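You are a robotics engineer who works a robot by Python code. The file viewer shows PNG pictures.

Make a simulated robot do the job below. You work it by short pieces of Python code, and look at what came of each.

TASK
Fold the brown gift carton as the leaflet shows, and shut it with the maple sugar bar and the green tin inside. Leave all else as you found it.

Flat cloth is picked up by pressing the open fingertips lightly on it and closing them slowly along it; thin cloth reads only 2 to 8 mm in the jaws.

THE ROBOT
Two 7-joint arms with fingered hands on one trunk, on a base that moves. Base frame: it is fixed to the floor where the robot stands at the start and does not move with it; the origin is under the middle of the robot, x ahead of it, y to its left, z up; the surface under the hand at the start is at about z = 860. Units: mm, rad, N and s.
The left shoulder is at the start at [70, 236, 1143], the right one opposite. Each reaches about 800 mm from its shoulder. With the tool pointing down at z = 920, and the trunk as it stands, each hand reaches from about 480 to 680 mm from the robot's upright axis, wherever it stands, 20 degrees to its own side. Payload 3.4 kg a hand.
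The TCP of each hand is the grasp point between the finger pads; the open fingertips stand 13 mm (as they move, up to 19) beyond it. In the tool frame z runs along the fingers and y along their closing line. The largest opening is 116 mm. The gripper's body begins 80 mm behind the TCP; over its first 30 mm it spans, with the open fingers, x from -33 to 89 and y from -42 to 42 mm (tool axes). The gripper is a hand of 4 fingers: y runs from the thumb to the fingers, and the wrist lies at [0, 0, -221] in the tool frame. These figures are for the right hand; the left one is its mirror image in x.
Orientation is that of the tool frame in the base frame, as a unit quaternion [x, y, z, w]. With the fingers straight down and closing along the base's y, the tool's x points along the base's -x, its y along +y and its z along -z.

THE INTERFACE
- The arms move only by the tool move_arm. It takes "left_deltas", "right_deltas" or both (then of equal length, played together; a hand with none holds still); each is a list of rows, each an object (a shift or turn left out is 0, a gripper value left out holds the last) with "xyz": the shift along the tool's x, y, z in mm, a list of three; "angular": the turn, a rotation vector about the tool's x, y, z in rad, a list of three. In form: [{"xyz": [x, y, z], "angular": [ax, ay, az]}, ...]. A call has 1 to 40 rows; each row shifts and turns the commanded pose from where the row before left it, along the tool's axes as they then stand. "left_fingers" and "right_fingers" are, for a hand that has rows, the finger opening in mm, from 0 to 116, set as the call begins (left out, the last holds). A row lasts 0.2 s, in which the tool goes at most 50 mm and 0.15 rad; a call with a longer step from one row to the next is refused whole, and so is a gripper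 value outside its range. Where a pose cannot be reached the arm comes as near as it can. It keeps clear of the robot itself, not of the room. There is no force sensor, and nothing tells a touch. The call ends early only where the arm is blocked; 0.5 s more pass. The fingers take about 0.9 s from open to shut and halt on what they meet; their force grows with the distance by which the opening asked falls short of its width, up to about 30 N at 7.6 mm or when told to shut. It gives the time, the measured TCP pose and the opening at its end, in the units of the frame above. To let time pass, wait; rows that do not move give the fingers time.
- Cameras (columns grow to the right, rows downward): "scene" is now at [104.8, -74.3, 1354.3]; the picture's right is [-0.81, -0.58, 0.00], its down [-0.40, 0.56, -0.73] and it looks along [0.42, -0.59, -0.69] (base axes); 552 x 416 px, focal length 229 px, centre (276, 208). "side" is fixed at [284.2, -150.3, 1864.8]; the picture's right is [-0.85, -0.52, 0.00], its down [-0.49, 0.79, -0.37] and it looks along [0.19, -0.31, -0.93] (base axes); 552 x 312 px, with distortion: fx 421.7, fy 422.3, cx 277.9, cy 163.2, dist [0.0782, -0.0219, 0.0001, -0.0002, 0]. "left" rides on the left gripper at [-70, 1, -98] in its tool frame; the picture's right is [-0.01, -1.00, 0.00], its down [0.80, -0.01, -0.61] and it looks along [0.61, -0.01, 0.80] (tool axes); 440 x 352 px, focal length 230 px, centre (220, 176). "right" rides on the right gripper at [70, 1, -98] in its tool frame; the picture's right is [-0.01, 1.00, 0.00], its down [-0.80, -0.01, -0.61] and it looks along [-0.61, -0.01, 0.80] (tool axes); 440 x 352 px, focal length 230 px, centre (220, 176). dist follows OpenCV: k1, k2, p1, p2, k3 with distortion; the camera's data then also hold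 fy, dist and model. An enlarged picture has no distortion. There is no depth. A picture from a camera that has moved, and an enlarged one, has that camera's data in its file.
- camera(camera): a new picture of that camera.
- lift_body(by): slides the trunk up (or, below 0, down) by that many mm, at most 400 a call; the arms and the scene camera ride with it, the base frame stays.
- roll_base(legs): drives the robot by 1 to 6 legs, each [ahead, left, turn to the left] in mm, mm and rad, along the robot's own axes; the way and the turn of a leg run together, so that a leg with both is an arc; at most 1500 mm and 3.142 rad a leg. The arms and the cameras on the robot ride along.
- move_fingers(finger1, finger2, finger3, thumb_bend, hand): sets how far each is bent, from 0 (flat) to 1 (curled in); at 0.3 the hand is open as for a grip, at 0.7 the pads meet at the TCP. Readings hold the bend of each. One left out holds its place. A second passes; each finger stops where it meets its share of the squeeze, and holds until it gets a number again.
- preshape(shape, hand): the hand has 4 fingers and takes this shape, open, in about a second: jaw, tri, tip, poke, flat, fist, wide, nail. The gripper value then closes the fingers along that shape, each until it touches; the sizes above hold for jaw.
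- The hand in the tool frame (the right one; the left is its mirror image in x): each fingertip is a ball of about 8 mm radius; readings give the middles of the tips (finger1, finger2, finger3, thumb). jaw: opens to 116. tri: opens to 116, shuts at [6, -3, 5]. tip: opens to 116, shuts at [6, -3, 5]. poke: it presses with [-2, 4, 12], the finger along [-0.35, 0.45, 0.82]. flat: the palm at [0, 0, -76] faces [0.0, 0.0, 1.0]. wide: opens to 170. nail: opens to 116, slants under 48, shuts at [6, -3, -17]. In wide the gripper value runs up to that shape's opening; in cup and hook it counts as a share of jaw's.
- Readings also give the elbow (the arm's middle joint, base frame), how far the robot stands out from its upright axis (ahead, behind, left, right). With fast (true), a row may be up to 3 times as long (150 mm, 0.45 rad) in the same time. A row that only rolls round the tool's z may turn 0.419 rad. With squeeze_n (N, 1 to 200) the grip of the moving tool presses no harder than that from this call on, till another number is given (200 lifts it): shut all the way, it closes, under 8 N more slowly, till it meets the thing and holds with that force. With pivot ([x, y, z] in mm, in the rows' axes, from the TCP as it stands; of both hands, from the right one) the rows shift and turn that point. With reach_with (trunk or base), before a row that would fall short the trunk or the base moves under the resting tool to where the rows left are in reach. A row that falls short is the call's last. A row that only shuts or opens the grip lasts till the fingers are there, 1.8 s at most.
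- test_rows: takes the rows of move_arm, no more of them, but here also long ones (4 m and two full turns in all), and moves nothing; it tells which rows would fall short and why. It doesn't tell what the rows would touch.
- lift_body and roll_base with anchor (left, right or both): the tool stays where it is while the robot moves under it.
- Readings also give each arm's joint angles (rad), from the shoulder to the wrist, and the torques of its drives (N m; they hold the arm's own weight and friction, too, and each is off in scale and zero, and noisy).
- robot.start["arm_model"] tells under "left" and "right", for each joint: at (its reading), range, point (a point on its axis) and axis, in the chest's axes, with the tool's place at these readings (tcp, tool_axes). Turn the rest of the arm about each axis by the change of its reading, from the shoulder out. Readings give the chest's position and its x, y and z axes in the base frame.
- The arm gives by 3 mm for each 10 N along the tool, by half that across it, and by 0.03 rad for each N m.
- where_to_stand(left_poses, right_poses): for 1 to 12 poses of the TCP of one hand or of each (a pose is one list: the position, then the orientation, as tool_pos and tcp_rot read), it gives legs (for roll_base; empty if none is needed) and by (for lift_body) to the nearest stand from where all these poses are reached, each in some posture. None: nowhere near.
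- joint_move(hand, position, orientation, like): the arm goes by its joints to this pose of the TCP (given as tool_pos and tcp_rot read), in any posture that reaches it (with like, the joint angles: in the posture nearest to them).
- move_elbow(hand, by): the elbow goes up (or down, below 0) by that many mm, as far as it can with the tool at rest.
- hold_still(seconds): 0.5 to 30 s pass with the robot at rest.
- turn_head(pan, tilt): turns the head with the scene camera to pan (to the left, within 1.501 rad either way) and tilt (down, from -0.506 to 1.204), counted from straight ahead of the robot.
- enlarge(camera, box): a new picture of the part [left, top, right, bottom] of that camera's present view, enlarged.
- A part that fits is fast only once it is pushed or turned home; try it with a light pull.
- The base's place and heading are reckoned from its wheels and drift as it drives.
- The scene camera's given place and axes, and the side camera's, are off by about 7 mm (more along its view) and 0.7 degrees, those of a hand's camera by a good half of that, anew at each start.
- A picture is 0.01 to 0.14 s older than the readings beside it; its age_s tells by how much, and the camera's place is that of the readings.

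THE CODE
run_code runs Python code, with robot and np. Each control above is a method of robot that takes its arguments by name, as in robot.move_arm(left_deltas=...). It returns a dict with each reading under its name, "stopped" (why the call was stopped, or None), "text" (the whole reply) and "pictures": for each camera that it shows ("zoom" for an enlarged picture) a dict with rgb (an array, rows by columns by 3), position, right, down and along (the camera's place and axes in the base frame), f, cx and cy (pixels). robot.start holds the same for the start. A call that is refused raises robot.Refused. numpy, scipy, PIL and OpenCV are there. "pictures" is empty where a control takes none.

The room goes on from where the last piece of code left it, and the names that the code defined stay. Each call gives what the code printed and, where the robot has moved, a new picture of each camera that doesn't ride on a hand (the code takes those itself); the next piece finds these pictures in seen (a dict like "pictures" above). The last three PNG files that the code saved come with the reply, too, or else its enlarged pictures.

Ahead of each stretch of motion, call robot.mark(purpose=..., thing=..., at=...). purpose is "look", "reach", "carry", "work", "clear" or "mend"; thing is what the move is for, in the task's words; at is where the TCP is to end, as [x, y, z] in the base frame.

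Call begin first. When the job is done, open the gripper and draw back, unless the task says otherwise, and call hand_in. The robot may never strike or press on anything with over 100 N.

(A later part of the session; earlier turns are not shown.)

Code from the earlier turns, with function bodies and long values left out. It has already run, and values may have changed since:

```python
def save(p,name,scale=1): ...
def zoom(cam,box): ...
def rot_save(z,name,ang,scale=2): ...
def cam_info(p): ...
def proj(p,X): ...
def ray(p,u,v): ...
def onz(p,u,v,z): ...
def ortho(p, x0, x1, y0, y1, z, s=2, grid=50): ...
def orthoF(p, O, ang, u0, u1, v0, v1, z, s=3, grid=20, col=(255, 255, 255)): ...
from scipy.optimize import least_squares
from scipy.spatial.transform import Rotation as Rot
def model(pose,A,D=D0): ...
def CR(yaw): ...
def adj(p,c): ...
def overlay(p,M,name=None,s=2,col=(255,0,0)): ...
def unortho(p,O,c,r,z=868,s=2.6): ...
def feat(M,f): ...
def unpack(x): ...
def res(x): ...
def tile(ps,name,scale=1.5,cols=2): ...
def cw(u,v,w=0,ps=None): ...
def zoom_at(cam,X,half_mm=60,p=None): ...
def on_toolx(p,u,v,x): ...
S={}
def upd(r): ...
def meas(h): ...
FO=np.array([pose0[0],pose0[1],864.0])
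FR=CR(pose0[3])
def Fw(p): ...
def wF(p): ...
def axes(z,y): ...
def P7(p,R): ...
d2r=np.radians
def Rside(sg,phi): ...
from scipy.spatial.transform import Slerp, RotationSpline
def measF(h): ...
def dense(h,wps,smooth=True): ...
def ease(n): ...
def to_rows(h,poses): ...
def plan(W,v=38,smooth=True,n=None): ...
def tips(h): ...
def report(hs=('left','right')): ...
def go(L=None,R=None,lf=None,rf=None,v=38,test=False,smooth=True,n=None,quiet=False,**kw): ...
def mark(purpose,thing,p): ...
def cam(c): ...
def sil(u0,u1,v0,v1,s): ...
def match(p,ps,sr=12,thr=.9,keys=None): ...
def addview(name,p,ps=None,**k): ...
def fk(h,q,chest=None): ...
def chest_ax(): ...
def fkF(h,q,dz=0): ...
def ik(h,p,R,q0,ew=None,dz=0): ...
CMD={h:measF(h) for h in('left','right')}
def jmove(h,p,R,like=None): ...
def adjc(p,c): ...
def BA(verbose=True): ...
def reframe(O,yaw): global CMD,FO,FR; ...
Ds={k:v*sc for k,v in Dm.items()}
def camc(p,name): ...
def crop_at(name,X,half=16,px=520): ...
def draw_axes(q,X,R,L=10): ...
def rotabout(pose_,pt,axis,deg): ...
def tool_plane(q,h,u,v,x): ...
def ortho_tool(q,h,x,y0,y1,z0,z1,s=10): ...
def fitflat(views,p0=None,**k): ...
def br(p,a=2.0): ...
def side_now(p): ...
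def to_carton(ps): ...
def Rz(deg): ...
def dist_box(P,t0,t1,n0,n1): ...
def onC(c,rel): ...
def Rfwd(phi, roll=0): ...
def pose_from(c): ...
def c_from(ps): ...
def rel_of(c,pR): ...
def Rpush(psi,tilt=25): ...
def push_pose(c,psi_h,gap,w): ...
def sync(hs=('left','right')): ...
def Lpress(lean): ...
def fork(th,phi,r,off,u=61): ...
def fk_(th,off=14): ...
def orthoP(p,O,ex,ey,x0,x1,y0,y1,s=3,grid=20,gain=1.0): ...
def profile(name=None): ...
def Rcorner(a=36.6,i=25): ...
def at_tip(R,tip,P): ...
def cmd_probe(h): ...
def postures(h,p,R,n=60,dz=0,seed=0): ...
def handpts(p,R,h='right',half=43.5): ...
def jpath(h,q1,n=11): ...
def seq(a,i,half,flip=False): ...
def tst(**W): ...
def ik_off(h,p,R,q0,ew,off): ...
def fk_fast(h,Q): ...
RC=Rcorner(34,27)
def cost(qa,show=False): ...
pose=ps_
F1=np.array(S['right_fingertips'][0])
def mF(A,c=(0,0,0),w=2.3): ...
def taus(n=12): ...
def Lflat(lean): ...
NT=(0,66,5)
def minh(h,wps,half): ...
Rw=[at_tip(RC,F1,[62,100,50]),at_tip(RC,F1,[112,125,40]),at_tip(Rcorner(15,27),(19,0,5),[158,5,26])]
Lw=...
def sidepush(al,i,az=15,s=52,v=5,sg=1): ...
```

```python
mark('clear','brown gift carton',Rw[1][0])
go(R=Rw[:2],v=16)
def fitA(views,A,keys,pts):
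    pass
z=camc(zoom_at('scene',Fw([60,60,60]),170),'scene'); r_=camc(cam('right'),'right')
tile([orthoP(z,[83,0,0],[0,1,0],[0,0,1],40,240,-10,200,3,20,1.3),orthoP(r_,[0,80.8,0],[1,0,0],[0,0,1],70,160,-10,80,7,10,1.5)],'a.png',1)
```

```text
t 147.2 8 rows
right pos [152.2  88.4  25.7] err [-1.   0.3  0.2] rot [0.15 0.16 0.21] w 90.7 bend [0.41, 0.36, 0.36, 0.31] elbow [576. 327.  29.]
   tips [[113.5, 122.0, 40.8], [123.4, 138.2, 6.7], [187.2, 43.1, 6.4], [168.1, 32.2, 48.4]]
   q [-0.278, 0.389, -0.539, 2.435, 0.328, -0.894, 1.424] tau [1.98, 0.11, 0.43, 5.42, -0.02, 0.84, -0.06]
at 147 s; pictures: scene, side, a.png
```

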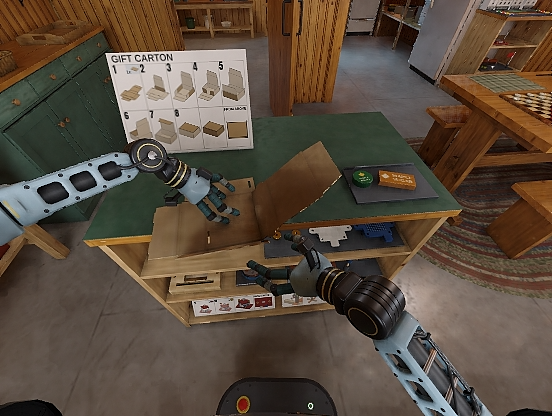

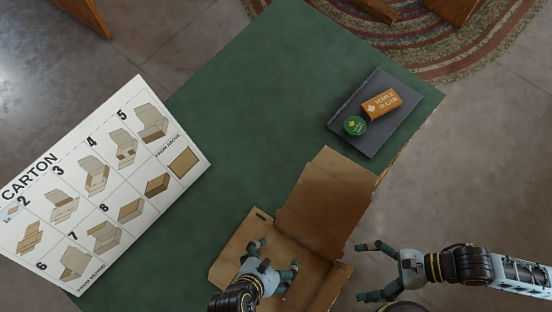

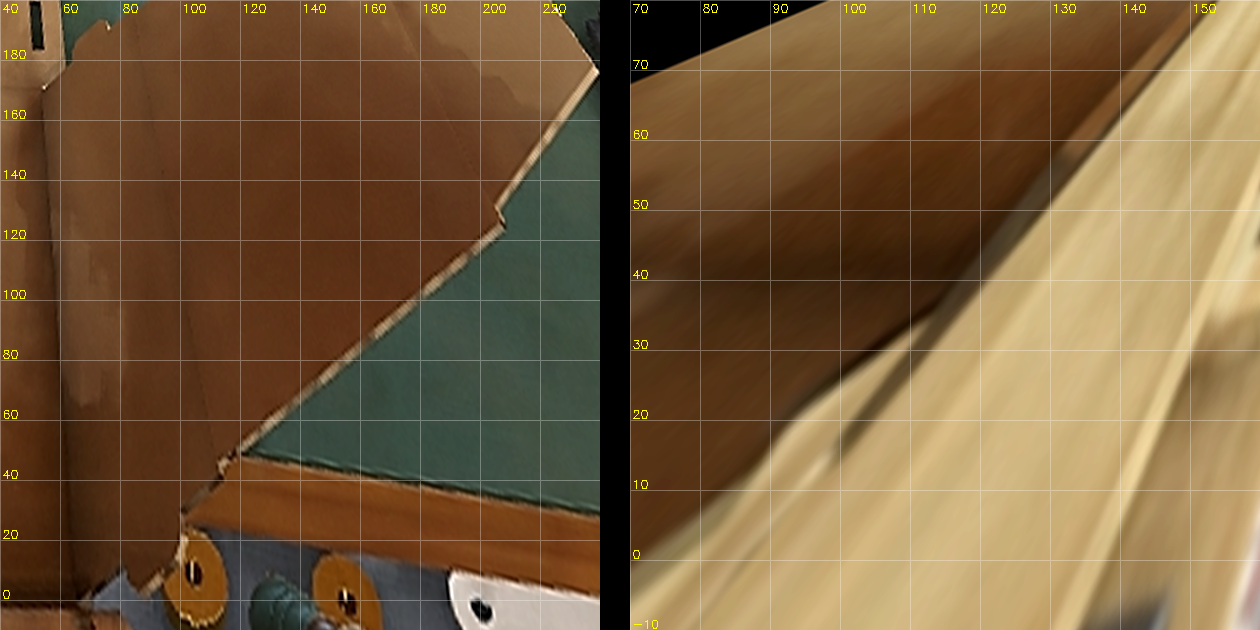

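```python
mark('reach','brown gift carton',at_tip(Lflat(0),NT,[-40,-16,7])[0])
go(L=Lw,R=Rw[2:],lf=116,rf=40,v=34)
go(L=[at_tip(Lflat(l),NT,[-40,-16,w]) for l,w in((32,8),(16,7.5),(0,7))],v=20)
tile([zoom_at('scene',Fw([20,40,30]),150),cam('right')],'a.png',1.6)
```

```text
t 151.9 15 rows
left pos [-39.6  37.6  64.4] err [0.4 0.2 1.2] rot [0.3  0.21 0.36] w 116.1 bend [0.3, 0.3, 0.29, 0.29] elbow [ 148. -322.  244.]
   tips [[-58.4, -14.8, 25.1], [-20.3, -15.3, 25.2], [-20.7, 96.7, 95.2], [-59.3, 95.5, 94.8]]
   q [1.353, 0.754, -1.368, 1.541, -1.417, 1.143, -0.621] tau [9.72, 0.61, 10.48, -0.09, 0.41, -0.48, -0.03]
right pos [171.    8.5  11. ] err [ 0.3  0.1 -0.3] rot [-0.27 -0.2   0.03] w 39.5 bend [0.56, 0.56, 0.56, 0.56] elbow [599. 231.  27.]
   tips [[150.9, 32.2, 25.5], [168.4, 37.4, -8.6], [181.7, -17.8, -7.6], [166.1, -22.5, 25.3]]
   q [-0.405, 0.098, -0.967, 2.276, -0.674, -0.904, 1.969] tau [0.54, -3.18, -2.02, 5.91, -0.24, 0.64, -0.08]
t 154.3 9 rows
left pos [-40.   51.7  14.9] err [0.  1.7 2.9] rot [0.23 0.   0.03] w 115.6 bend [0.29, 0.3, 0.3, 0.29] elbow [ 122. -206.  266.]
   tips [[-59.3, -15.2, 10.9], [-20.9, -13.8, 11.2], [-21.5, 117.5, 11.0], [-59.5, 117.0, 9.8]]
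   q [1.504, 0.332, -1.621, 1.197, -1.604, 1.475, -0.464] tau [10.38, -0.58, 7.55, -0.66, 0.08, 0.04, -0.02]
at 154 s; pictures: scene, side, a.png
```

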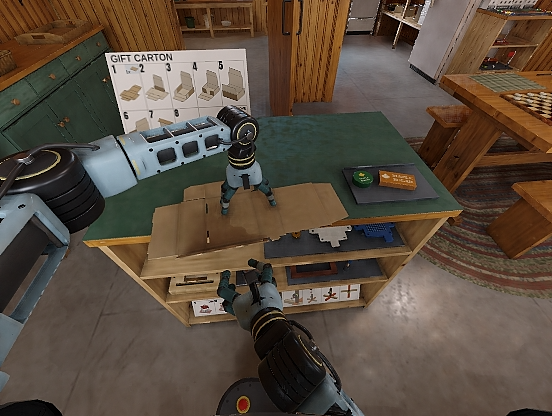

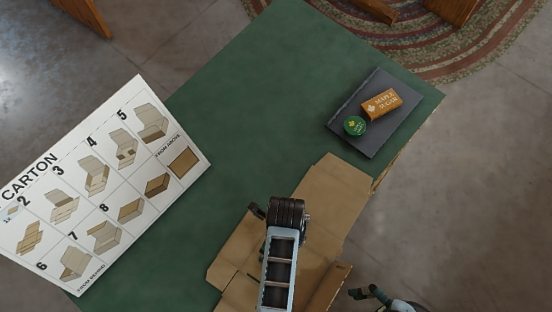

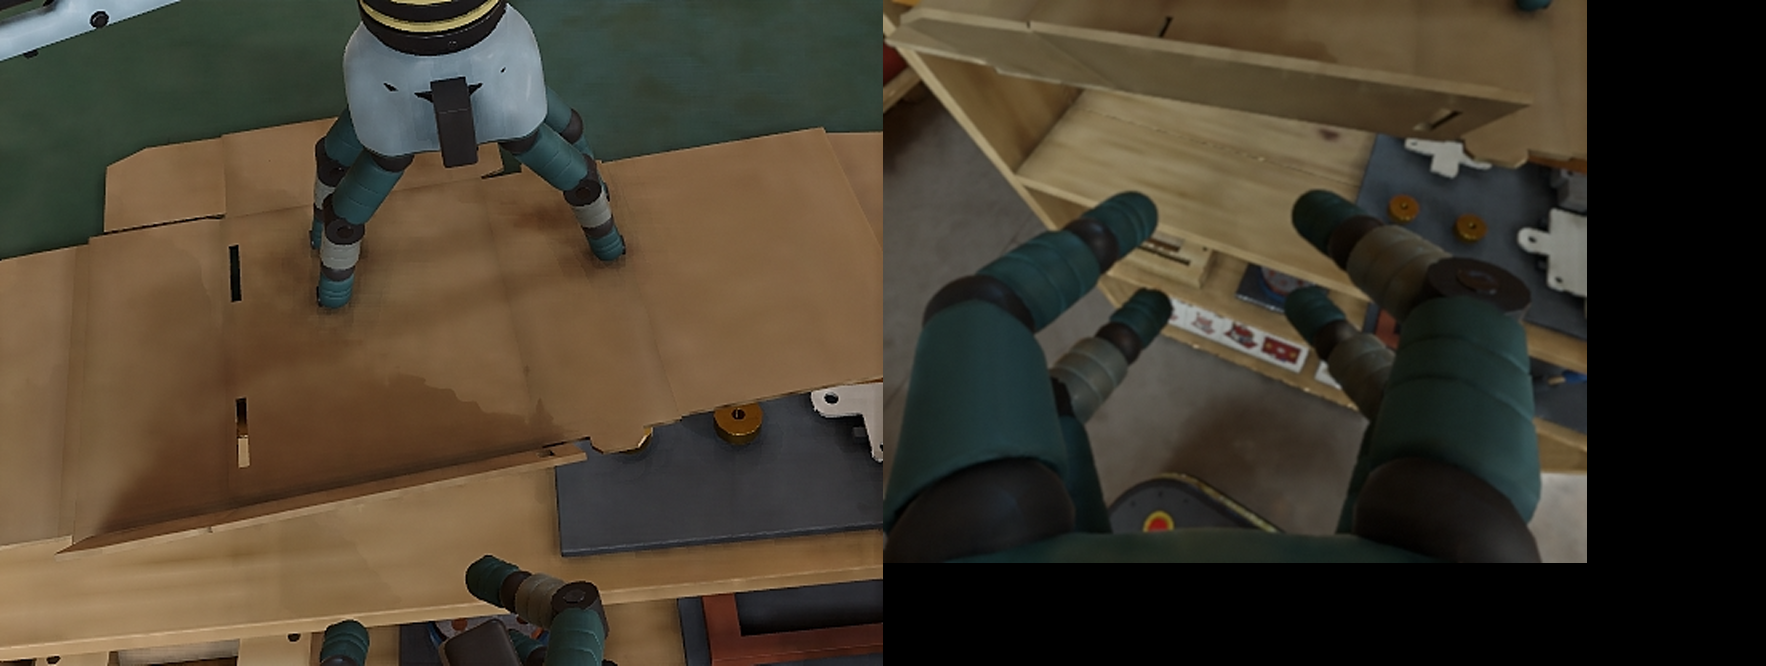

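```python
ps_=fitflat([('left',cam('left')),('scene',zoom('scene',[130,170,360,300]))],p0=pose,sr=10,keys=['fsL','fsR','slotL',('sL',2),('eL',1),('eL',2),('inner',1),('inner',10),('lid',1),('lid',2),('back',8),('back',9)])
pose=ps_; reframe([pose[0],pose[1],FO[2]],pose[3])
F1n=(19,28,5)
def sidepush(al,i,s=50,az=15,v=25):
    a=d2r(al); return at_tip(Rcorner(az,i),F1n,[86.3+s*np.cos(a)+10*np.sin(a),v,2+s*np.sin(a)-10*np.cos(a)])
w_=[sidepush(al,i,s) for al,i,s in((42,27,46),(70,27,48),(95,33,50),(125,48,50))]
print(tst(R=w_))
mark('work','brown gift carton',w_[-1][0])
go(R=w_,L=[(CMD['left'][0]+[0,0,-3.5],CMD['left'][1])],v=18)
def fit_angles(obs,A,free,c=(0,0,0),freec=False):
    def rs(x):
        B={**A,**dict(zip(free,x))}; Mx=mF(B,x[len(free):] if freec else c)
        return np.concatenate([(proj(q,feat(Mx,f))-uv)*np.linalg.norm(feat(Mx,f)-q['position'])/q['f'] for q,f,uv in obs])
    s=least_squares(rs,[A.get(k,0) for k in free]+(list(c) if freec else [])); print(dict(zip(free,s.x.round(1))),s.x[len(free):].round(1),'res',s.fun.round(1)); return s.x
z=camc(zoom_at('scene',Fw([60,-10,30]),110),'scene'); r_=camc(cam('right'),'right')
tile([overlay(z,mF(dict(sR=125)),s=1),r_],'a.png',1.7)
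```

```text
n 6 med 0.15 at [-4.7 -2.4  2.3] yaw -0.04
every row is in reach
t 157.8 12 rows
left pos [-35.   53.9  14.8] err [0.4 1.5 6.3] rot [ 0.22  0.35 -0.08] w 116.0 bend [0.3, 0.3, 0.3, 0.24] elbow [ 129. -203.  267.]
   tips [[-53.8, -12.4, 9.4], [-16.0, -11.6, 11.0], [-15.7, 120.5, 9.9], [-52.2, 120.4, 10.0]]
   q [1.504, 0.328, -1.623, 1.19, -1.607, 1.473, -0.469] tau [6.82, -0.96, 5.86, -0.07, 0.86, 0.32, 0.01]
right pos [93.6  3.2 42. ] err [3.7 0.7 2.3] rot [-0.09  0.44 -0.2 ] w 39.2 bend [0.59, 0.56, 0.56, 0.56] elbow [411. 224.  31.]
   tips [[71.5, 22.2, 52.5], [97.4, 33.8, 25.6], [110.4, -21.5, 25.7], [84.7, -28.9, 50.8]]
   q [0.29, -0.113, -0.935, 2.019, -0.161, -1.614, 2.0] tau [6.61, -3.17, 3.1, 2.01, -0.96, 0.82, -0.02]
at 158 s; pictures: scene, side, a.png
```

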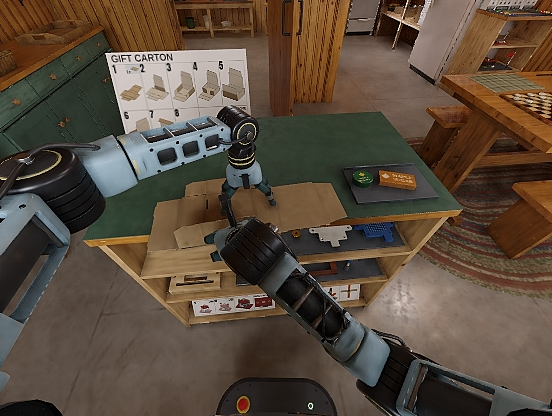

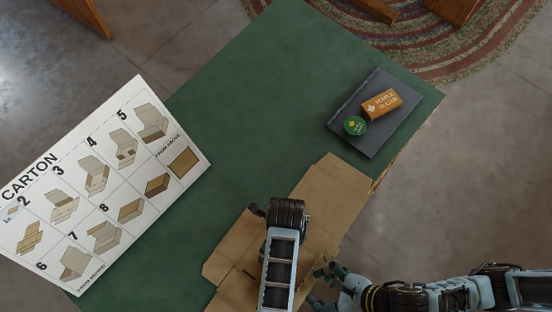

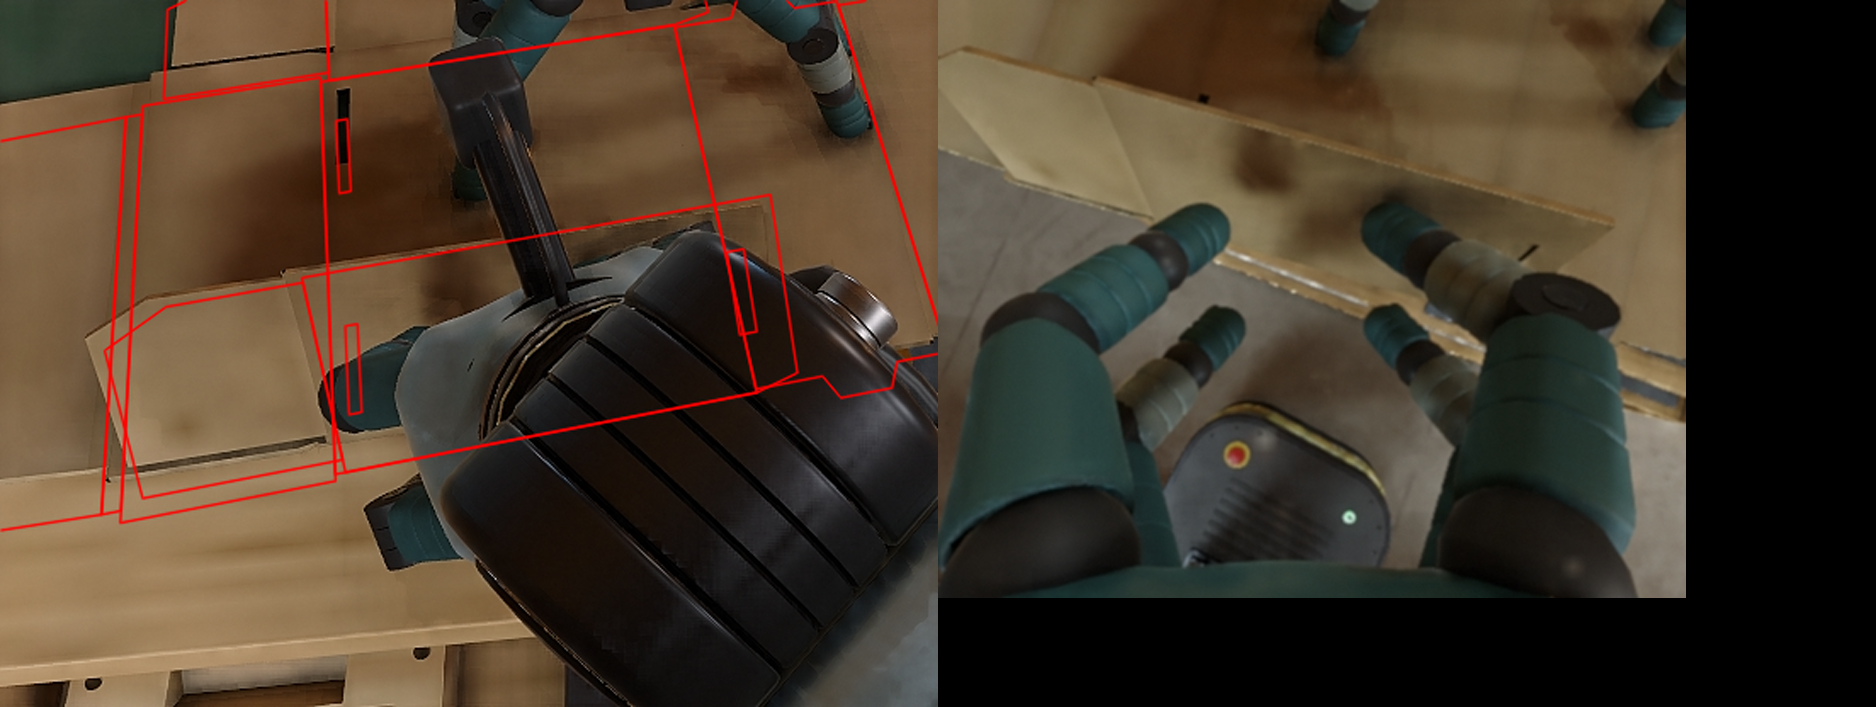

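```python
ps_=fitflat([('left',cam('left')),('scene',zoom('scene',[130,170,360,300]))],p0=np.array([*Fw([-11,-2,2.3]),pose[3]-d2r(3)]),sr=10,keys=['fsL','slotL',('sL',2),('eL',1),('eL',2),('inner',1),('inner',10),('lid',1),('lid',2),('tuck',1),('tuck',2),('back',2),('back',3)])
cc=(*wF(ps_[:3])[:2],np.degrees(pose[3]-ps_[3]))
z=camc(zoom_at('scene',Fw([60,-10,30]),110),'scene'); r_=camc(cam('right'),'right'); l_=camc(cam('left'),'left')
Mx=mF(dict(sR=103),cc)
tile([overlay(z,Mx,s=1),overlay(r_,Mx,s=1),overlay(l_,Mx,s=1),br(zoom_at('right',Fw([78,72,10]),22),1.6)],'a.png',1.7)
```

```text
n 9 med 0.43 at [-11.5  -1.4   2.3] yaw -2.33
at 158 s; pictures: a.png
```

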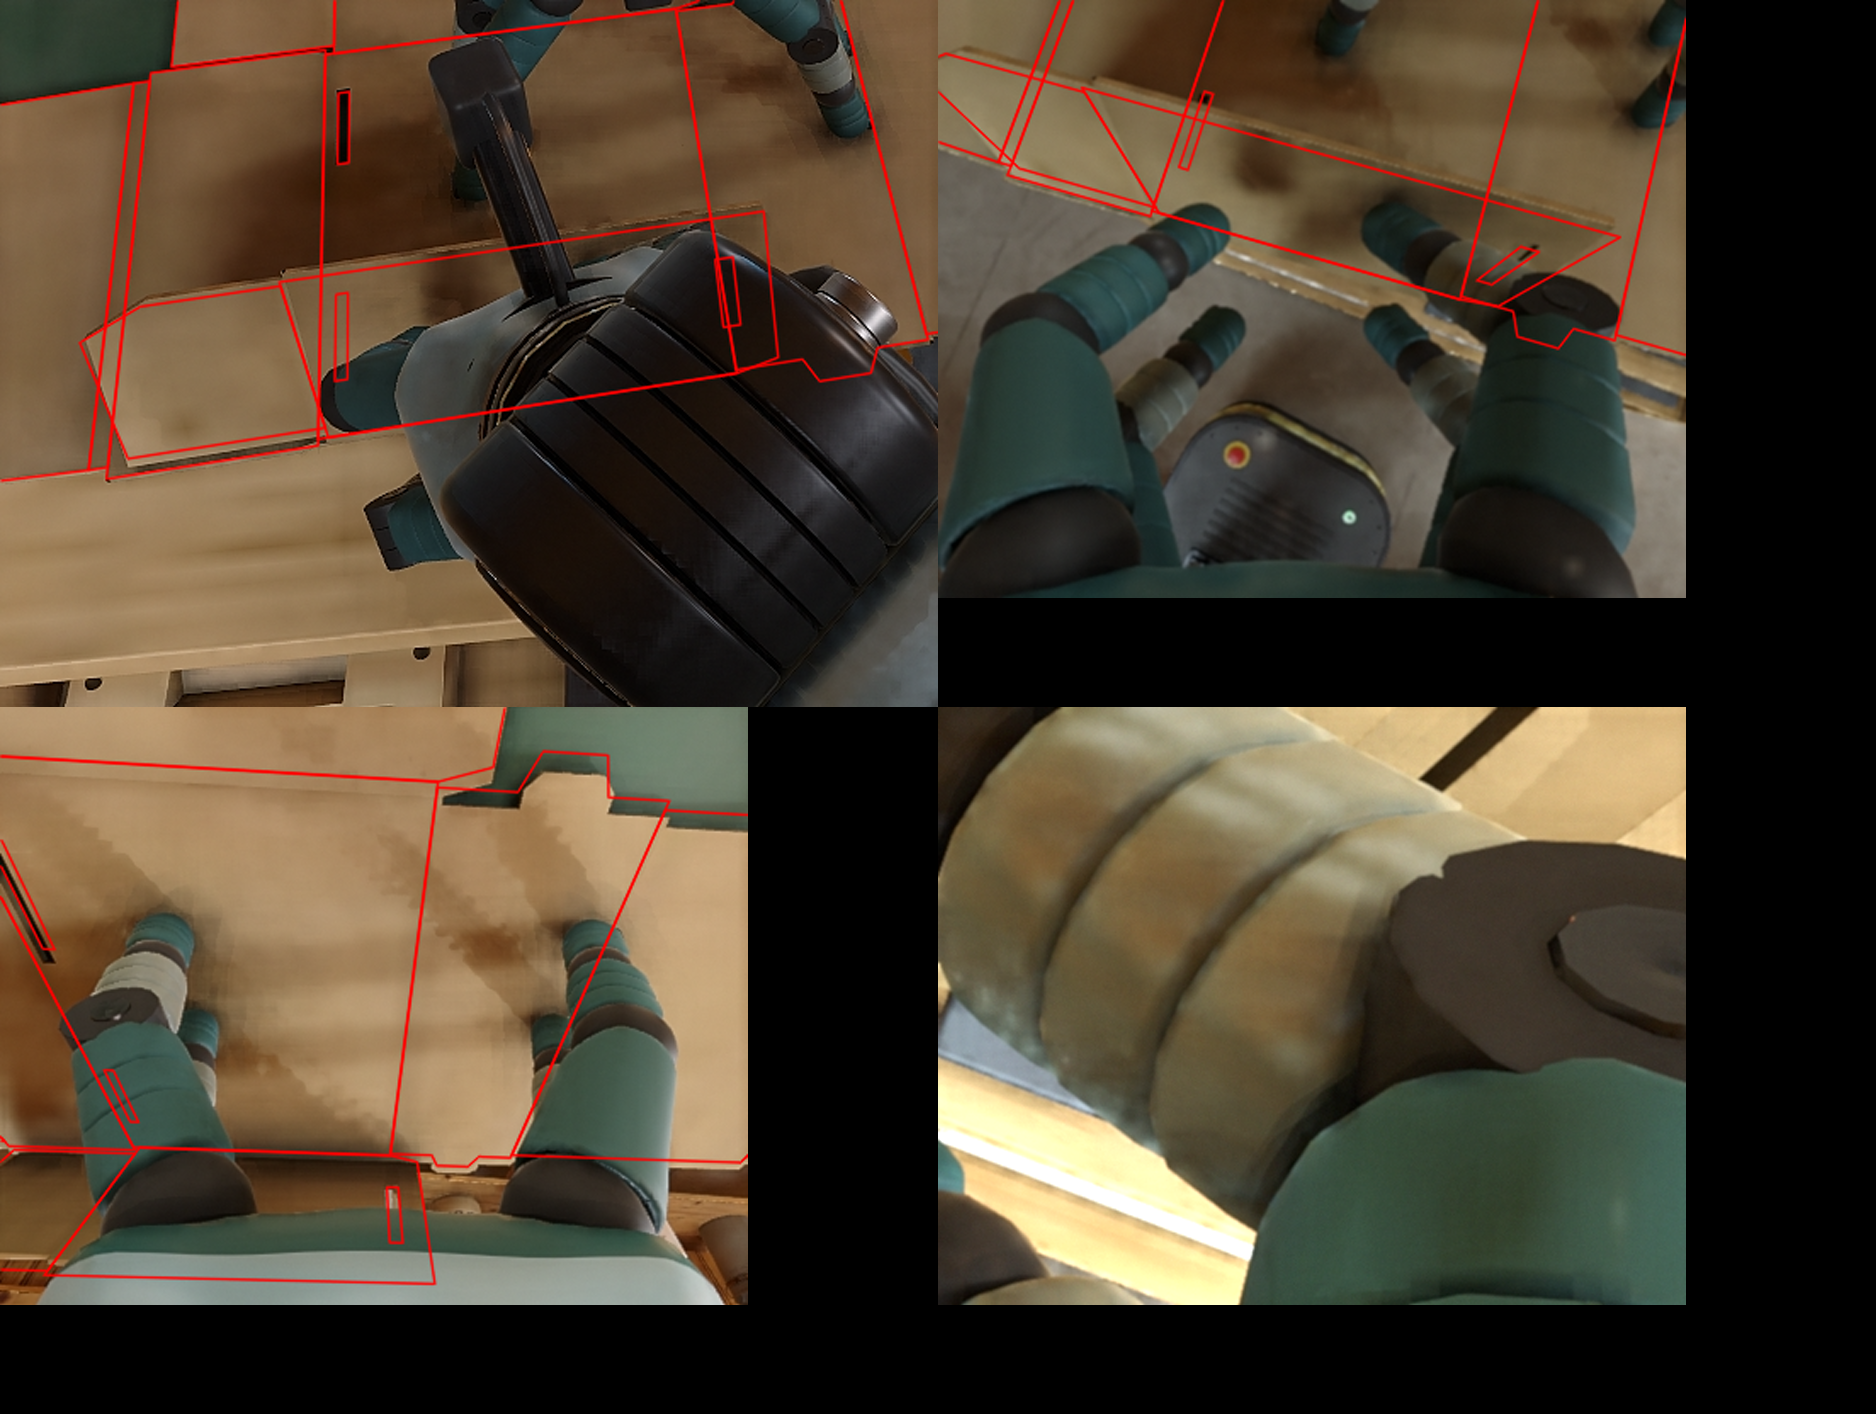

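```python
pose=ps_; reframe([pose[0],pose[1],FO[2]],pose[3])
w_=[sidepush(al,i,s,az=15) for al,i,s in((90,36,50),(65,29,48),(40,27,46))]
mark('clear','brown gift carton',w_[-1][0])
rec=[]
go(R=w_,v=16)
z=camc(zoom_at('scene',Fw([90,-10,30]),110),'scene'); r_=camc(cam('right'),'right')
ims=[]
for al in(47,60):
    Mx={k:v for k,v in mF(dict(sR=al)).items() if k in('sR','eR','slotR','fsR')}; ims+=[overlay(z,Mx,s=1),overlay(r_,Mx,s=1)]
tile(ims,'a.png',1.7)
```

```text
t 160.8 7 rows
right pos [147.3   2.    9.5] err [-0.5  0.7  0.3] rot [ 0.04 -0.02  0.31] w 39.9 bend [0.56, 0.56, 0.56, 0.56] elbow [490. 302.  13.]
   tips [[128.4, 26.8, 24.7], [144.6, 31.0, -9.9], [158.1, -24.2, -9.3], [142.6, -29.1, 23.7]]
   q [0.065, 0.168, -1.173, 2.122, -0.609, -1.159, 2.339] tau [3.31, -3.27, 0.71, 5.67, -0.43, 0.62, -0.03]
at 161 s; pictures: scene, side, a.png
```

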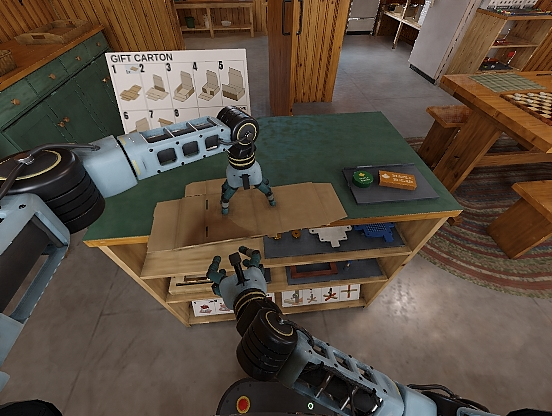

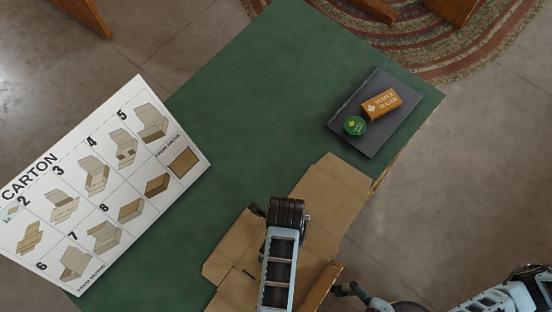

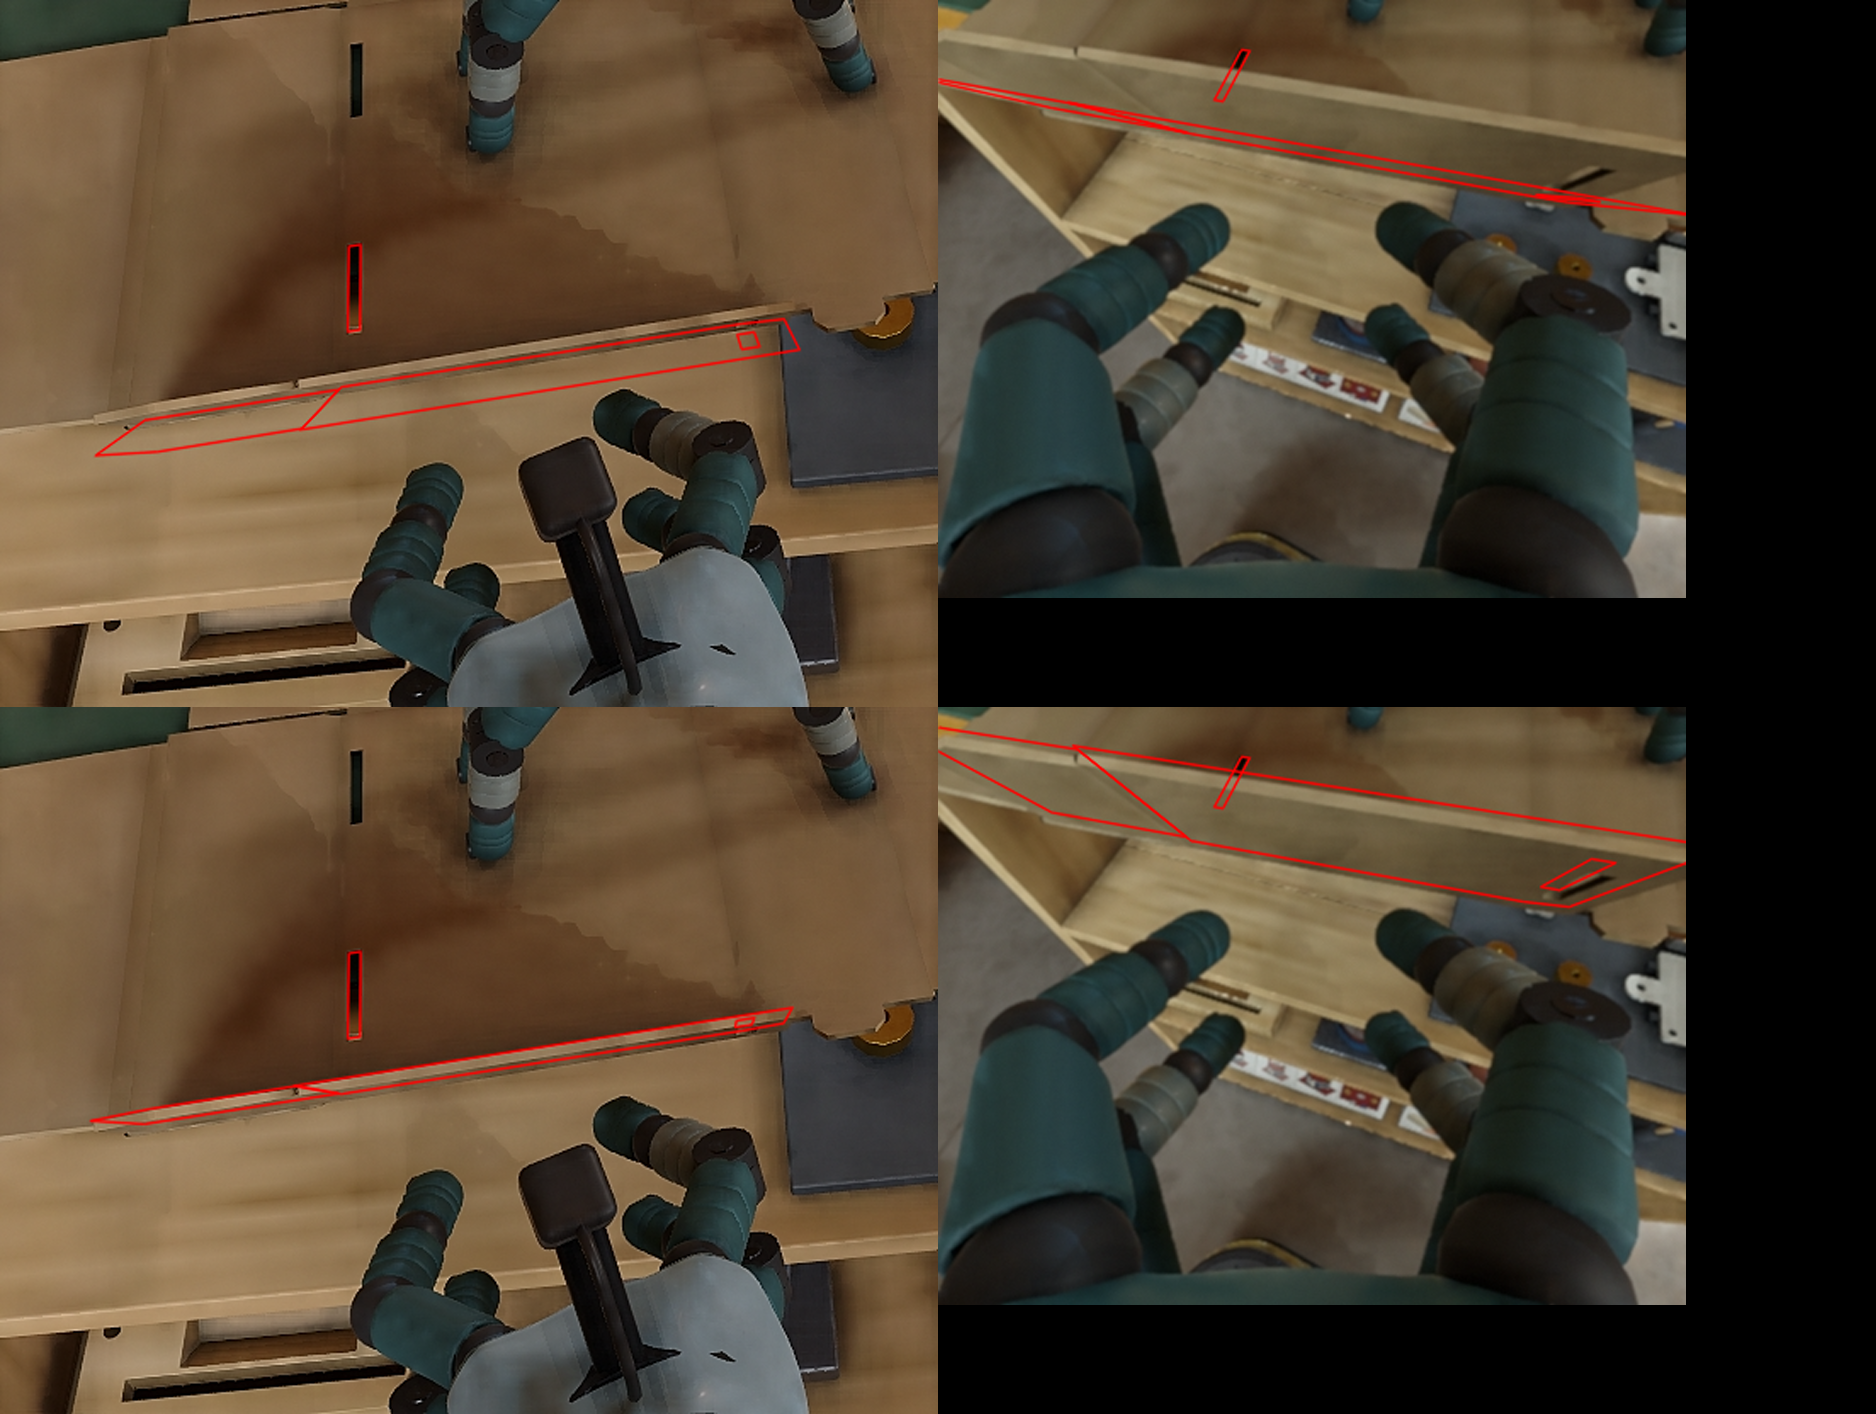

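```python
mark('reach','brown gift carton',[124,-106,36])
w_=[([175,-20,45],Rcorner(22,36))]
print(tst(R=w_)); go(R=w_,v=30)
r=upd(robot.preshape(shape='poke',hand='right')); print(S['right_fingertips'],S['right_bend'],S['right_width'])
tile([cam('right'),zoom_at('scene',Fw([190,-10,60]),100),zoom_at('side',Fw([150,0,60]),110)],'a.png',1.2,3)
```

```text
every row is in reach
t 161.9 2 rows
right pos [174.5 -19.7  45.7] err [-0.5  0.3  0.7] rot [-0.11  0.14  0.04] w 39.9 bend [0.56, 0.56, 0.56, 0.56] elbow [467. 274.  13.]
   tips [[150.8, 1.8, 58.8], [171.1, 9.8, 27.2], [190.9, -43.4, 27.7], [171.6, -51.9, 57.8]]
   q [0.119, 0.052, -1.171, 2.231, -0.382, -1.429, 2.105] tau [4.06, -4.52, 0.68, 4.62, -0.35, 0.65, -0.09]
[[18.5, 12.2, -18.1], [-19.2, 12.3, -17.1], [-19.0, -11.7, -17.5], [2.8, 2.1, 5.7]] [0.73, 0.73, 0.73, 0.23] 0.0
at 164 s; pictures: scene, side, a.png
```

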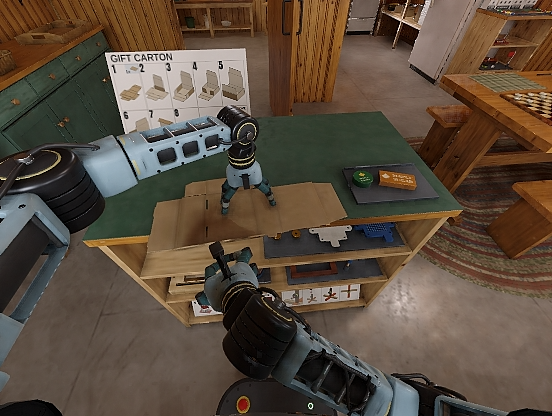

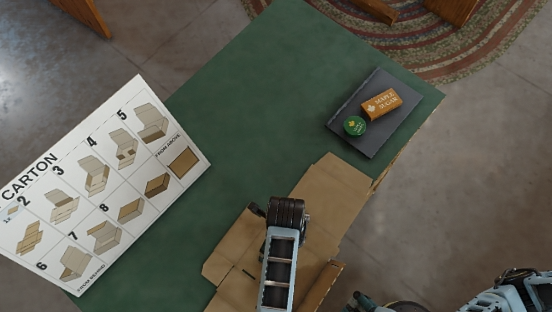

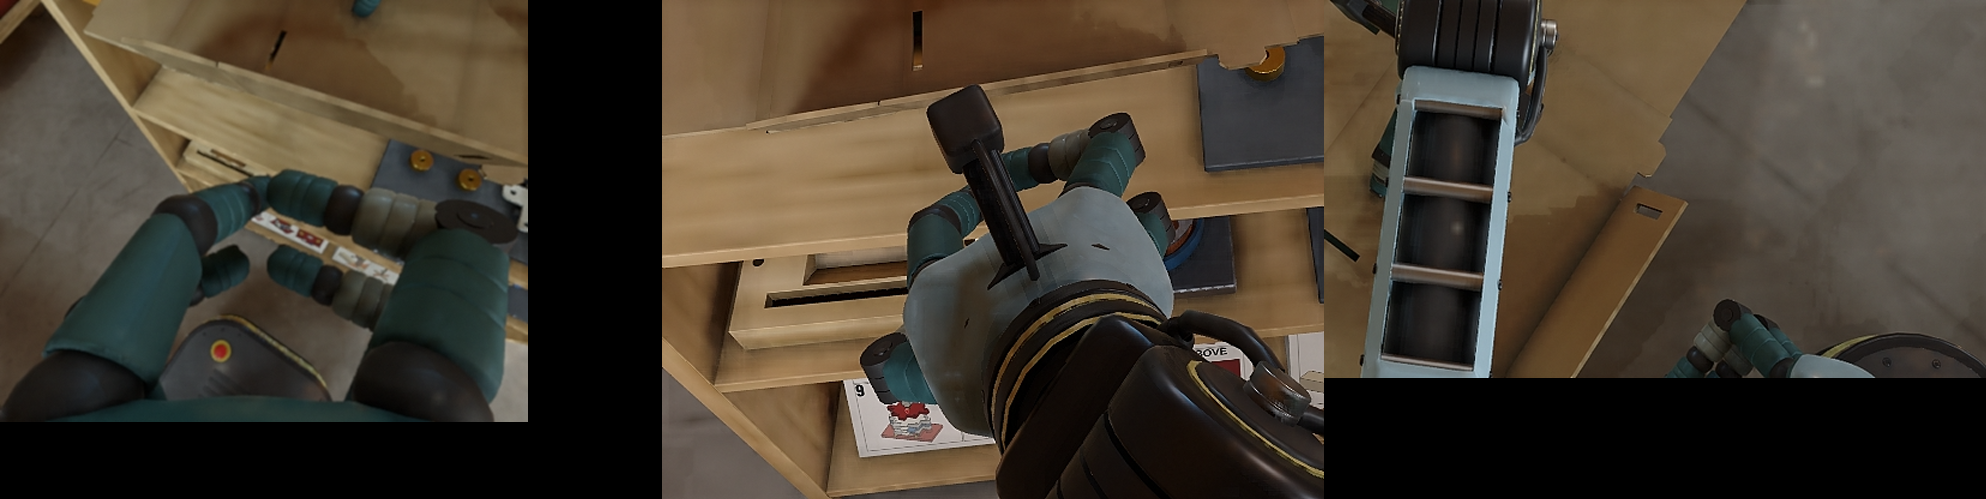

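```python
import inspect
report()
print(Ds)
print(pose, FO, FR)
ps=cam('scene'); pd=cam('side'); pr=cam('right'); pl=cam('left')
tile([ps,pd,pr,pl],'a.png',1.5,2)
```

```text
left pos [-26.4  55.9  13.8] err [-0.4  3.   5.3] rot [0.22 0.13 0.03] w 115.6 bend [0.3, 0.3, 0.3, 0.3] elbow [ 150. -195.  265.]
   tips [[-42.5, -11.2, 8.3], [-5.2, -9.1, 8.4], [-10.1, 123.2, 8.9], [-47.5, 121.5, 9.4]]
   q [1.504, 0.33, -1.621, 1.194, -1.606, 1.475, -0.466] tau [8.18, -0.74, 4.73, -0.95, 0.43, 0.22, -0.02]
right pos [174.4 -20.1  45.7] err [-0.6 -0.1  0.7] rot [-0.04  0.06  0.15] w 0.0 bend [0.73, 0.73, 0.73, 0.23] elbow [467. 274.  13.]
   tips [[173.4, -7.3, 71.3], [193.1, 0.8, 40.2], [202.3, -21.3, 40.6], [167.9, -20.5, 44.6]]
   q [0.119, 0.052, -1.171, 2.229, -0.382, -1.428, 2.105] tau [3.71, -4.47, 0.26, 5.0, -0.36, 0.61, -0.09]
'numpy.ndarray' object has no attribute '__name__'
{'W': np.float64(86.2865601872747), 'L': np.float64(66.81807996305278), 'Hb': np.float64(63.97800741418996), 'Wb': np.float64(84.93928646461535), 'Ll': np.float64(123.99498738255741), 'Wl': np.float64(82.60780792745781), 'Lt': np.float64(54.21810984021058), 'Wt0': np.float64(77.31000923725469), 'Wt1': np.float64(66.13999501141926), 'Hs': np.float64(64.52070649505838), 'Vs0': np.float64(-63.663775604514214), 'Vs1': np.float64(80.76740616397197), 'Le': np.float64(60.13402420235911), 'He0': np.float64(4.291671717115526), 'He1': np.float64(62.95941883146189), 'Hf': np.float64(64.45502620206969), 'Wf': np.float64(88.71806635284956), 'Ls': np.float64(5.773223827273276), 'Li': np.float64(61.212808479623675), 'Wi0': np.float64(84.4306679827913), 'Wi1': np.float64(81.64513723135407)}
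[ 356.114 -277.772  861.877   -1.653] [ 356.114 -277.772  859.577] [[-0.997 -0.082  0.   ]
 [ 0.082 -0.997  0.   ]
 [ 0.     0.     1.   ]]
at 164 s; pictures: a.png
```

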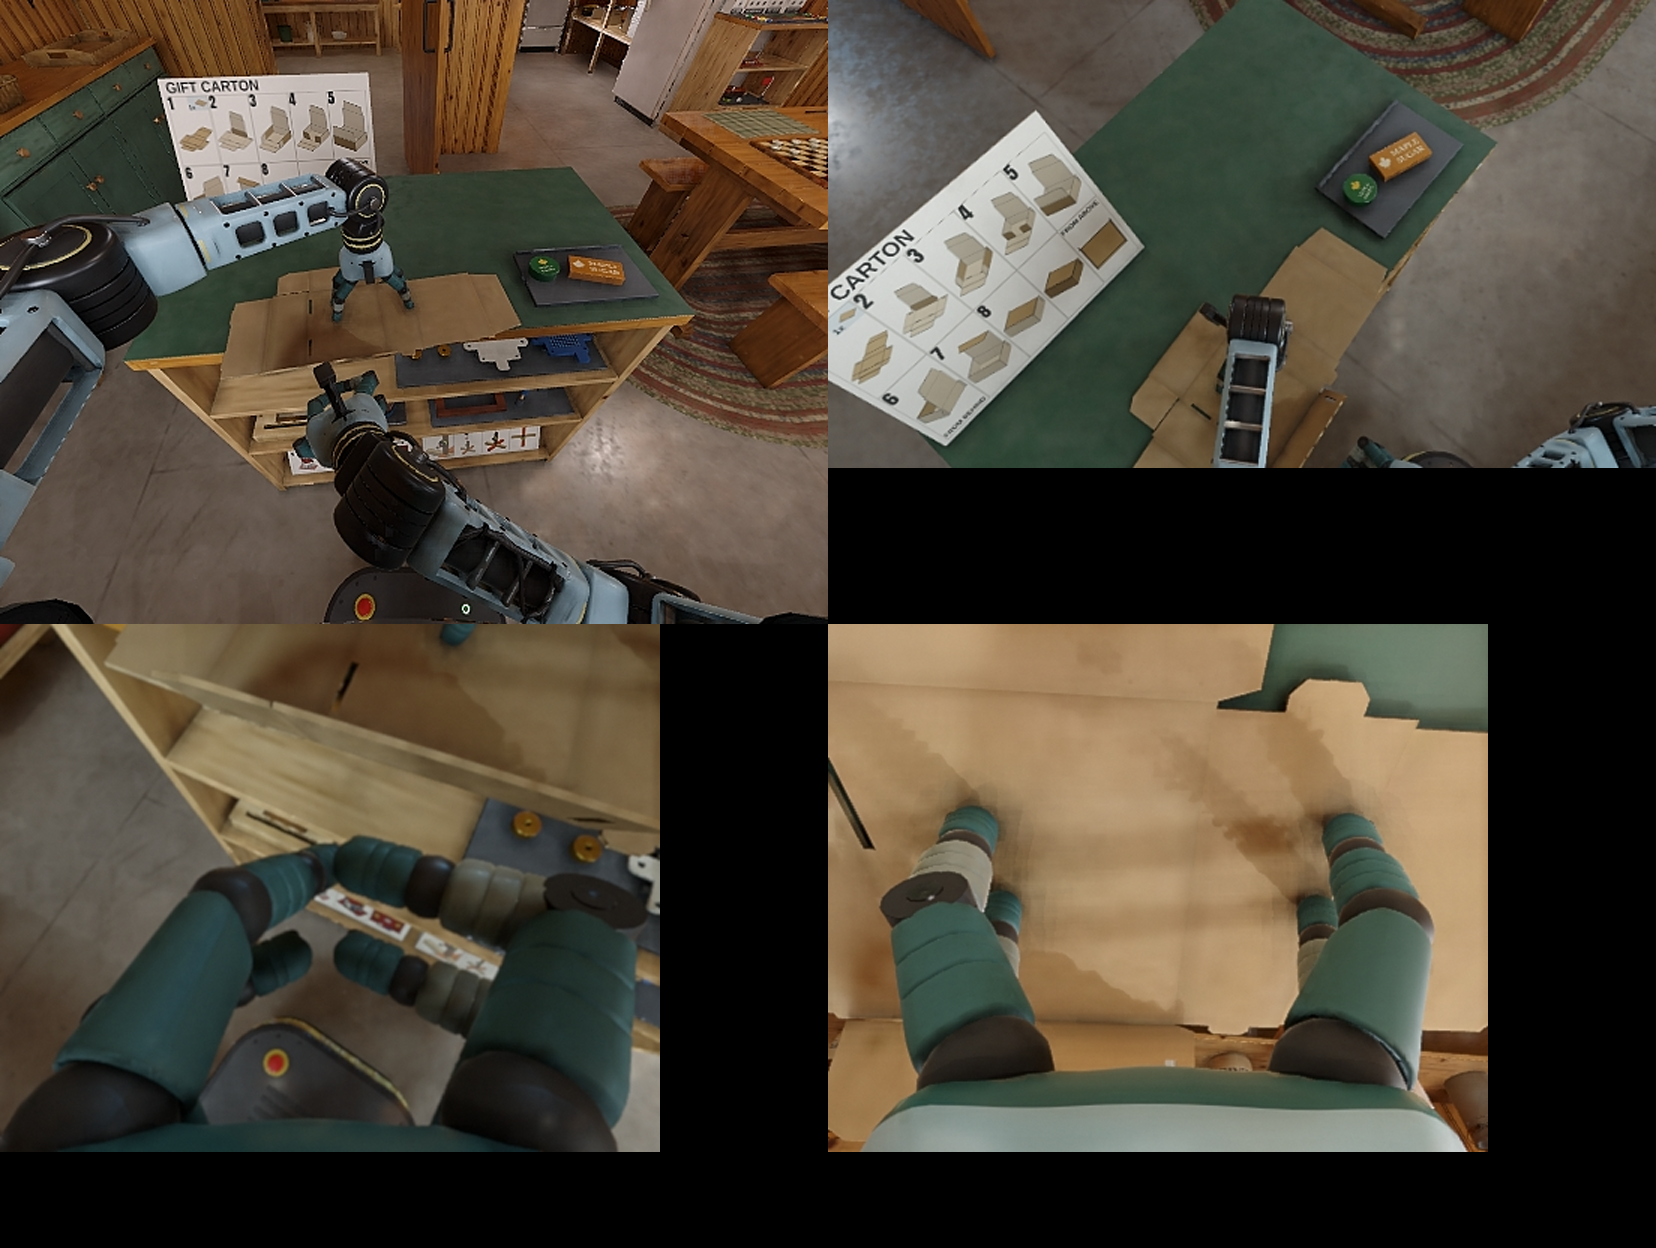

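```python
z1=zoom('side',[0,60,230,300])
z2=zoom('scene',[130,160,360,290])
tile([z1,z2],'a.png',1.6,2)
print(Rcorner(22,36)); print(Lflat(0)); print(CMD)
```

```text
[[-0.545 -0.375 -0.75 ]
 [-0.22   0.927 -0.303]
 [ 0.809 -0.    -0.588]]
[[ 1.  0.  0.]
 [ 0. -1.  0.]
 [ 0.  0. -1.]]
{'left': (array([-26.011,  52.819,   8.5  ]), array([[ 0.999,  0.041,  0.   ],
       [ 0.041, -0.999, -0.   ],
       [ 0.   ,  0.   , -1.   ]])), 'right': (array([175., -20.,  45.]), array([[-0.545, -0.375, -0.75 ],
       [-0.22 ,  0.927, -0.303],
       [ 0.809, -0.   , -0.588]]))}
at 164 s; pictures: a.png
```

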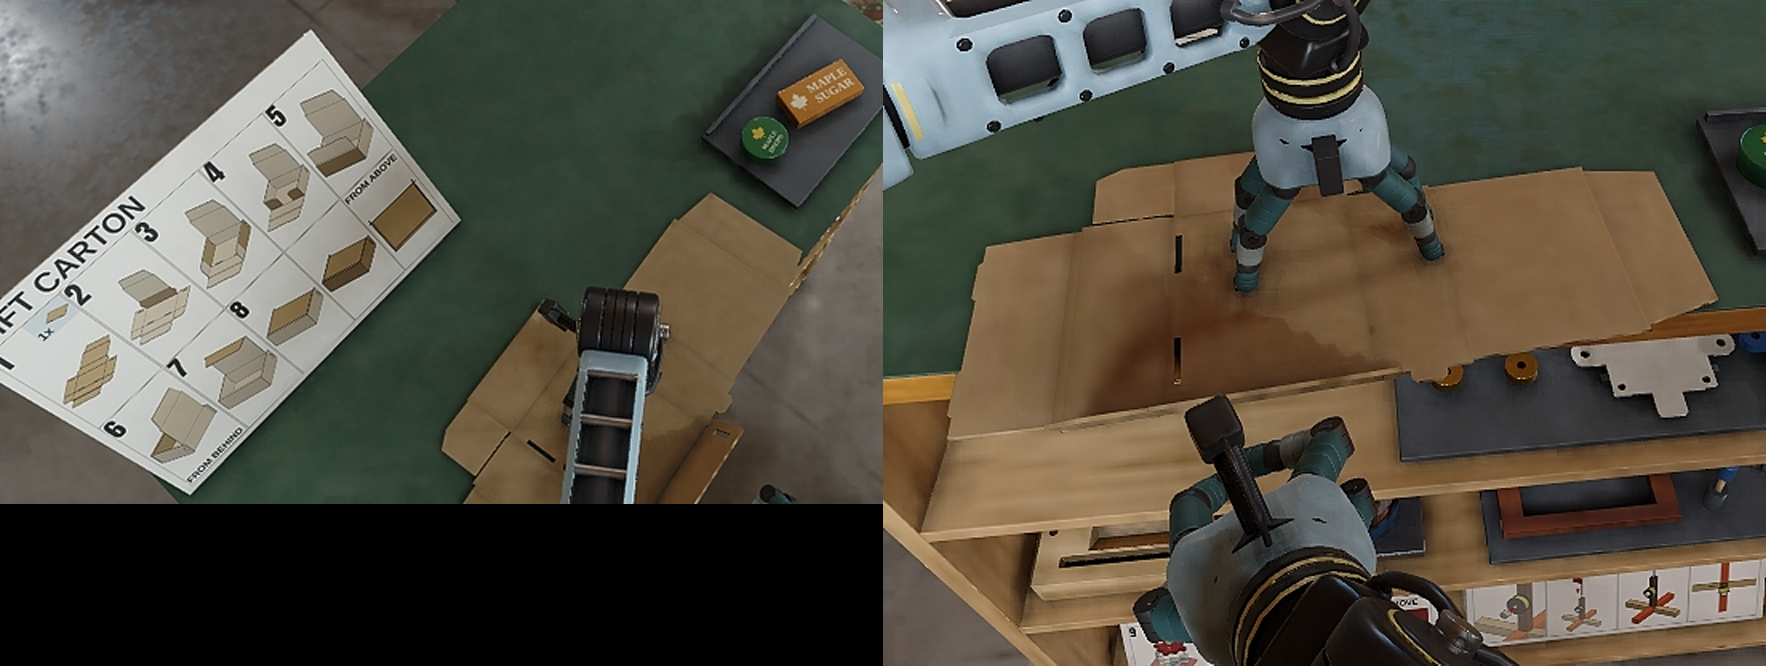

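```python
from PIL import Image
import cv2
def rot_zoom(box,ang=-38):
    z=zoom('side',box); im=z['rgb']
    h,w=im.shape[:2]; M=cv2.getRotationMatrix2D((w/2,h/2),ang,1.0)
    return cv2.warpAffine(im,M,(w,h))
ims=[rot_zoom(b) for b in ([40,160,130,240],[80,130,170,210],[110,95,200,175],[50,220,140,300],[85,195,175,275],[130,145,220,225])]
print([i.shape for i in ims])
out=np.vstack([np.hstack(ims[:3]),np.hstack(ims[3:])])
Image.fromarray(out).resize((int(out.shape[1]*1.2),int(out.shape[0]*1.2))).save('a.png')
```

```text
[(315, 552, 3), (315, 552, 3), (315, 552, 3), (315, 552, 3), (315, 552, 3), (315, 552, 3)]
at 164 s; pictures: a.png
```

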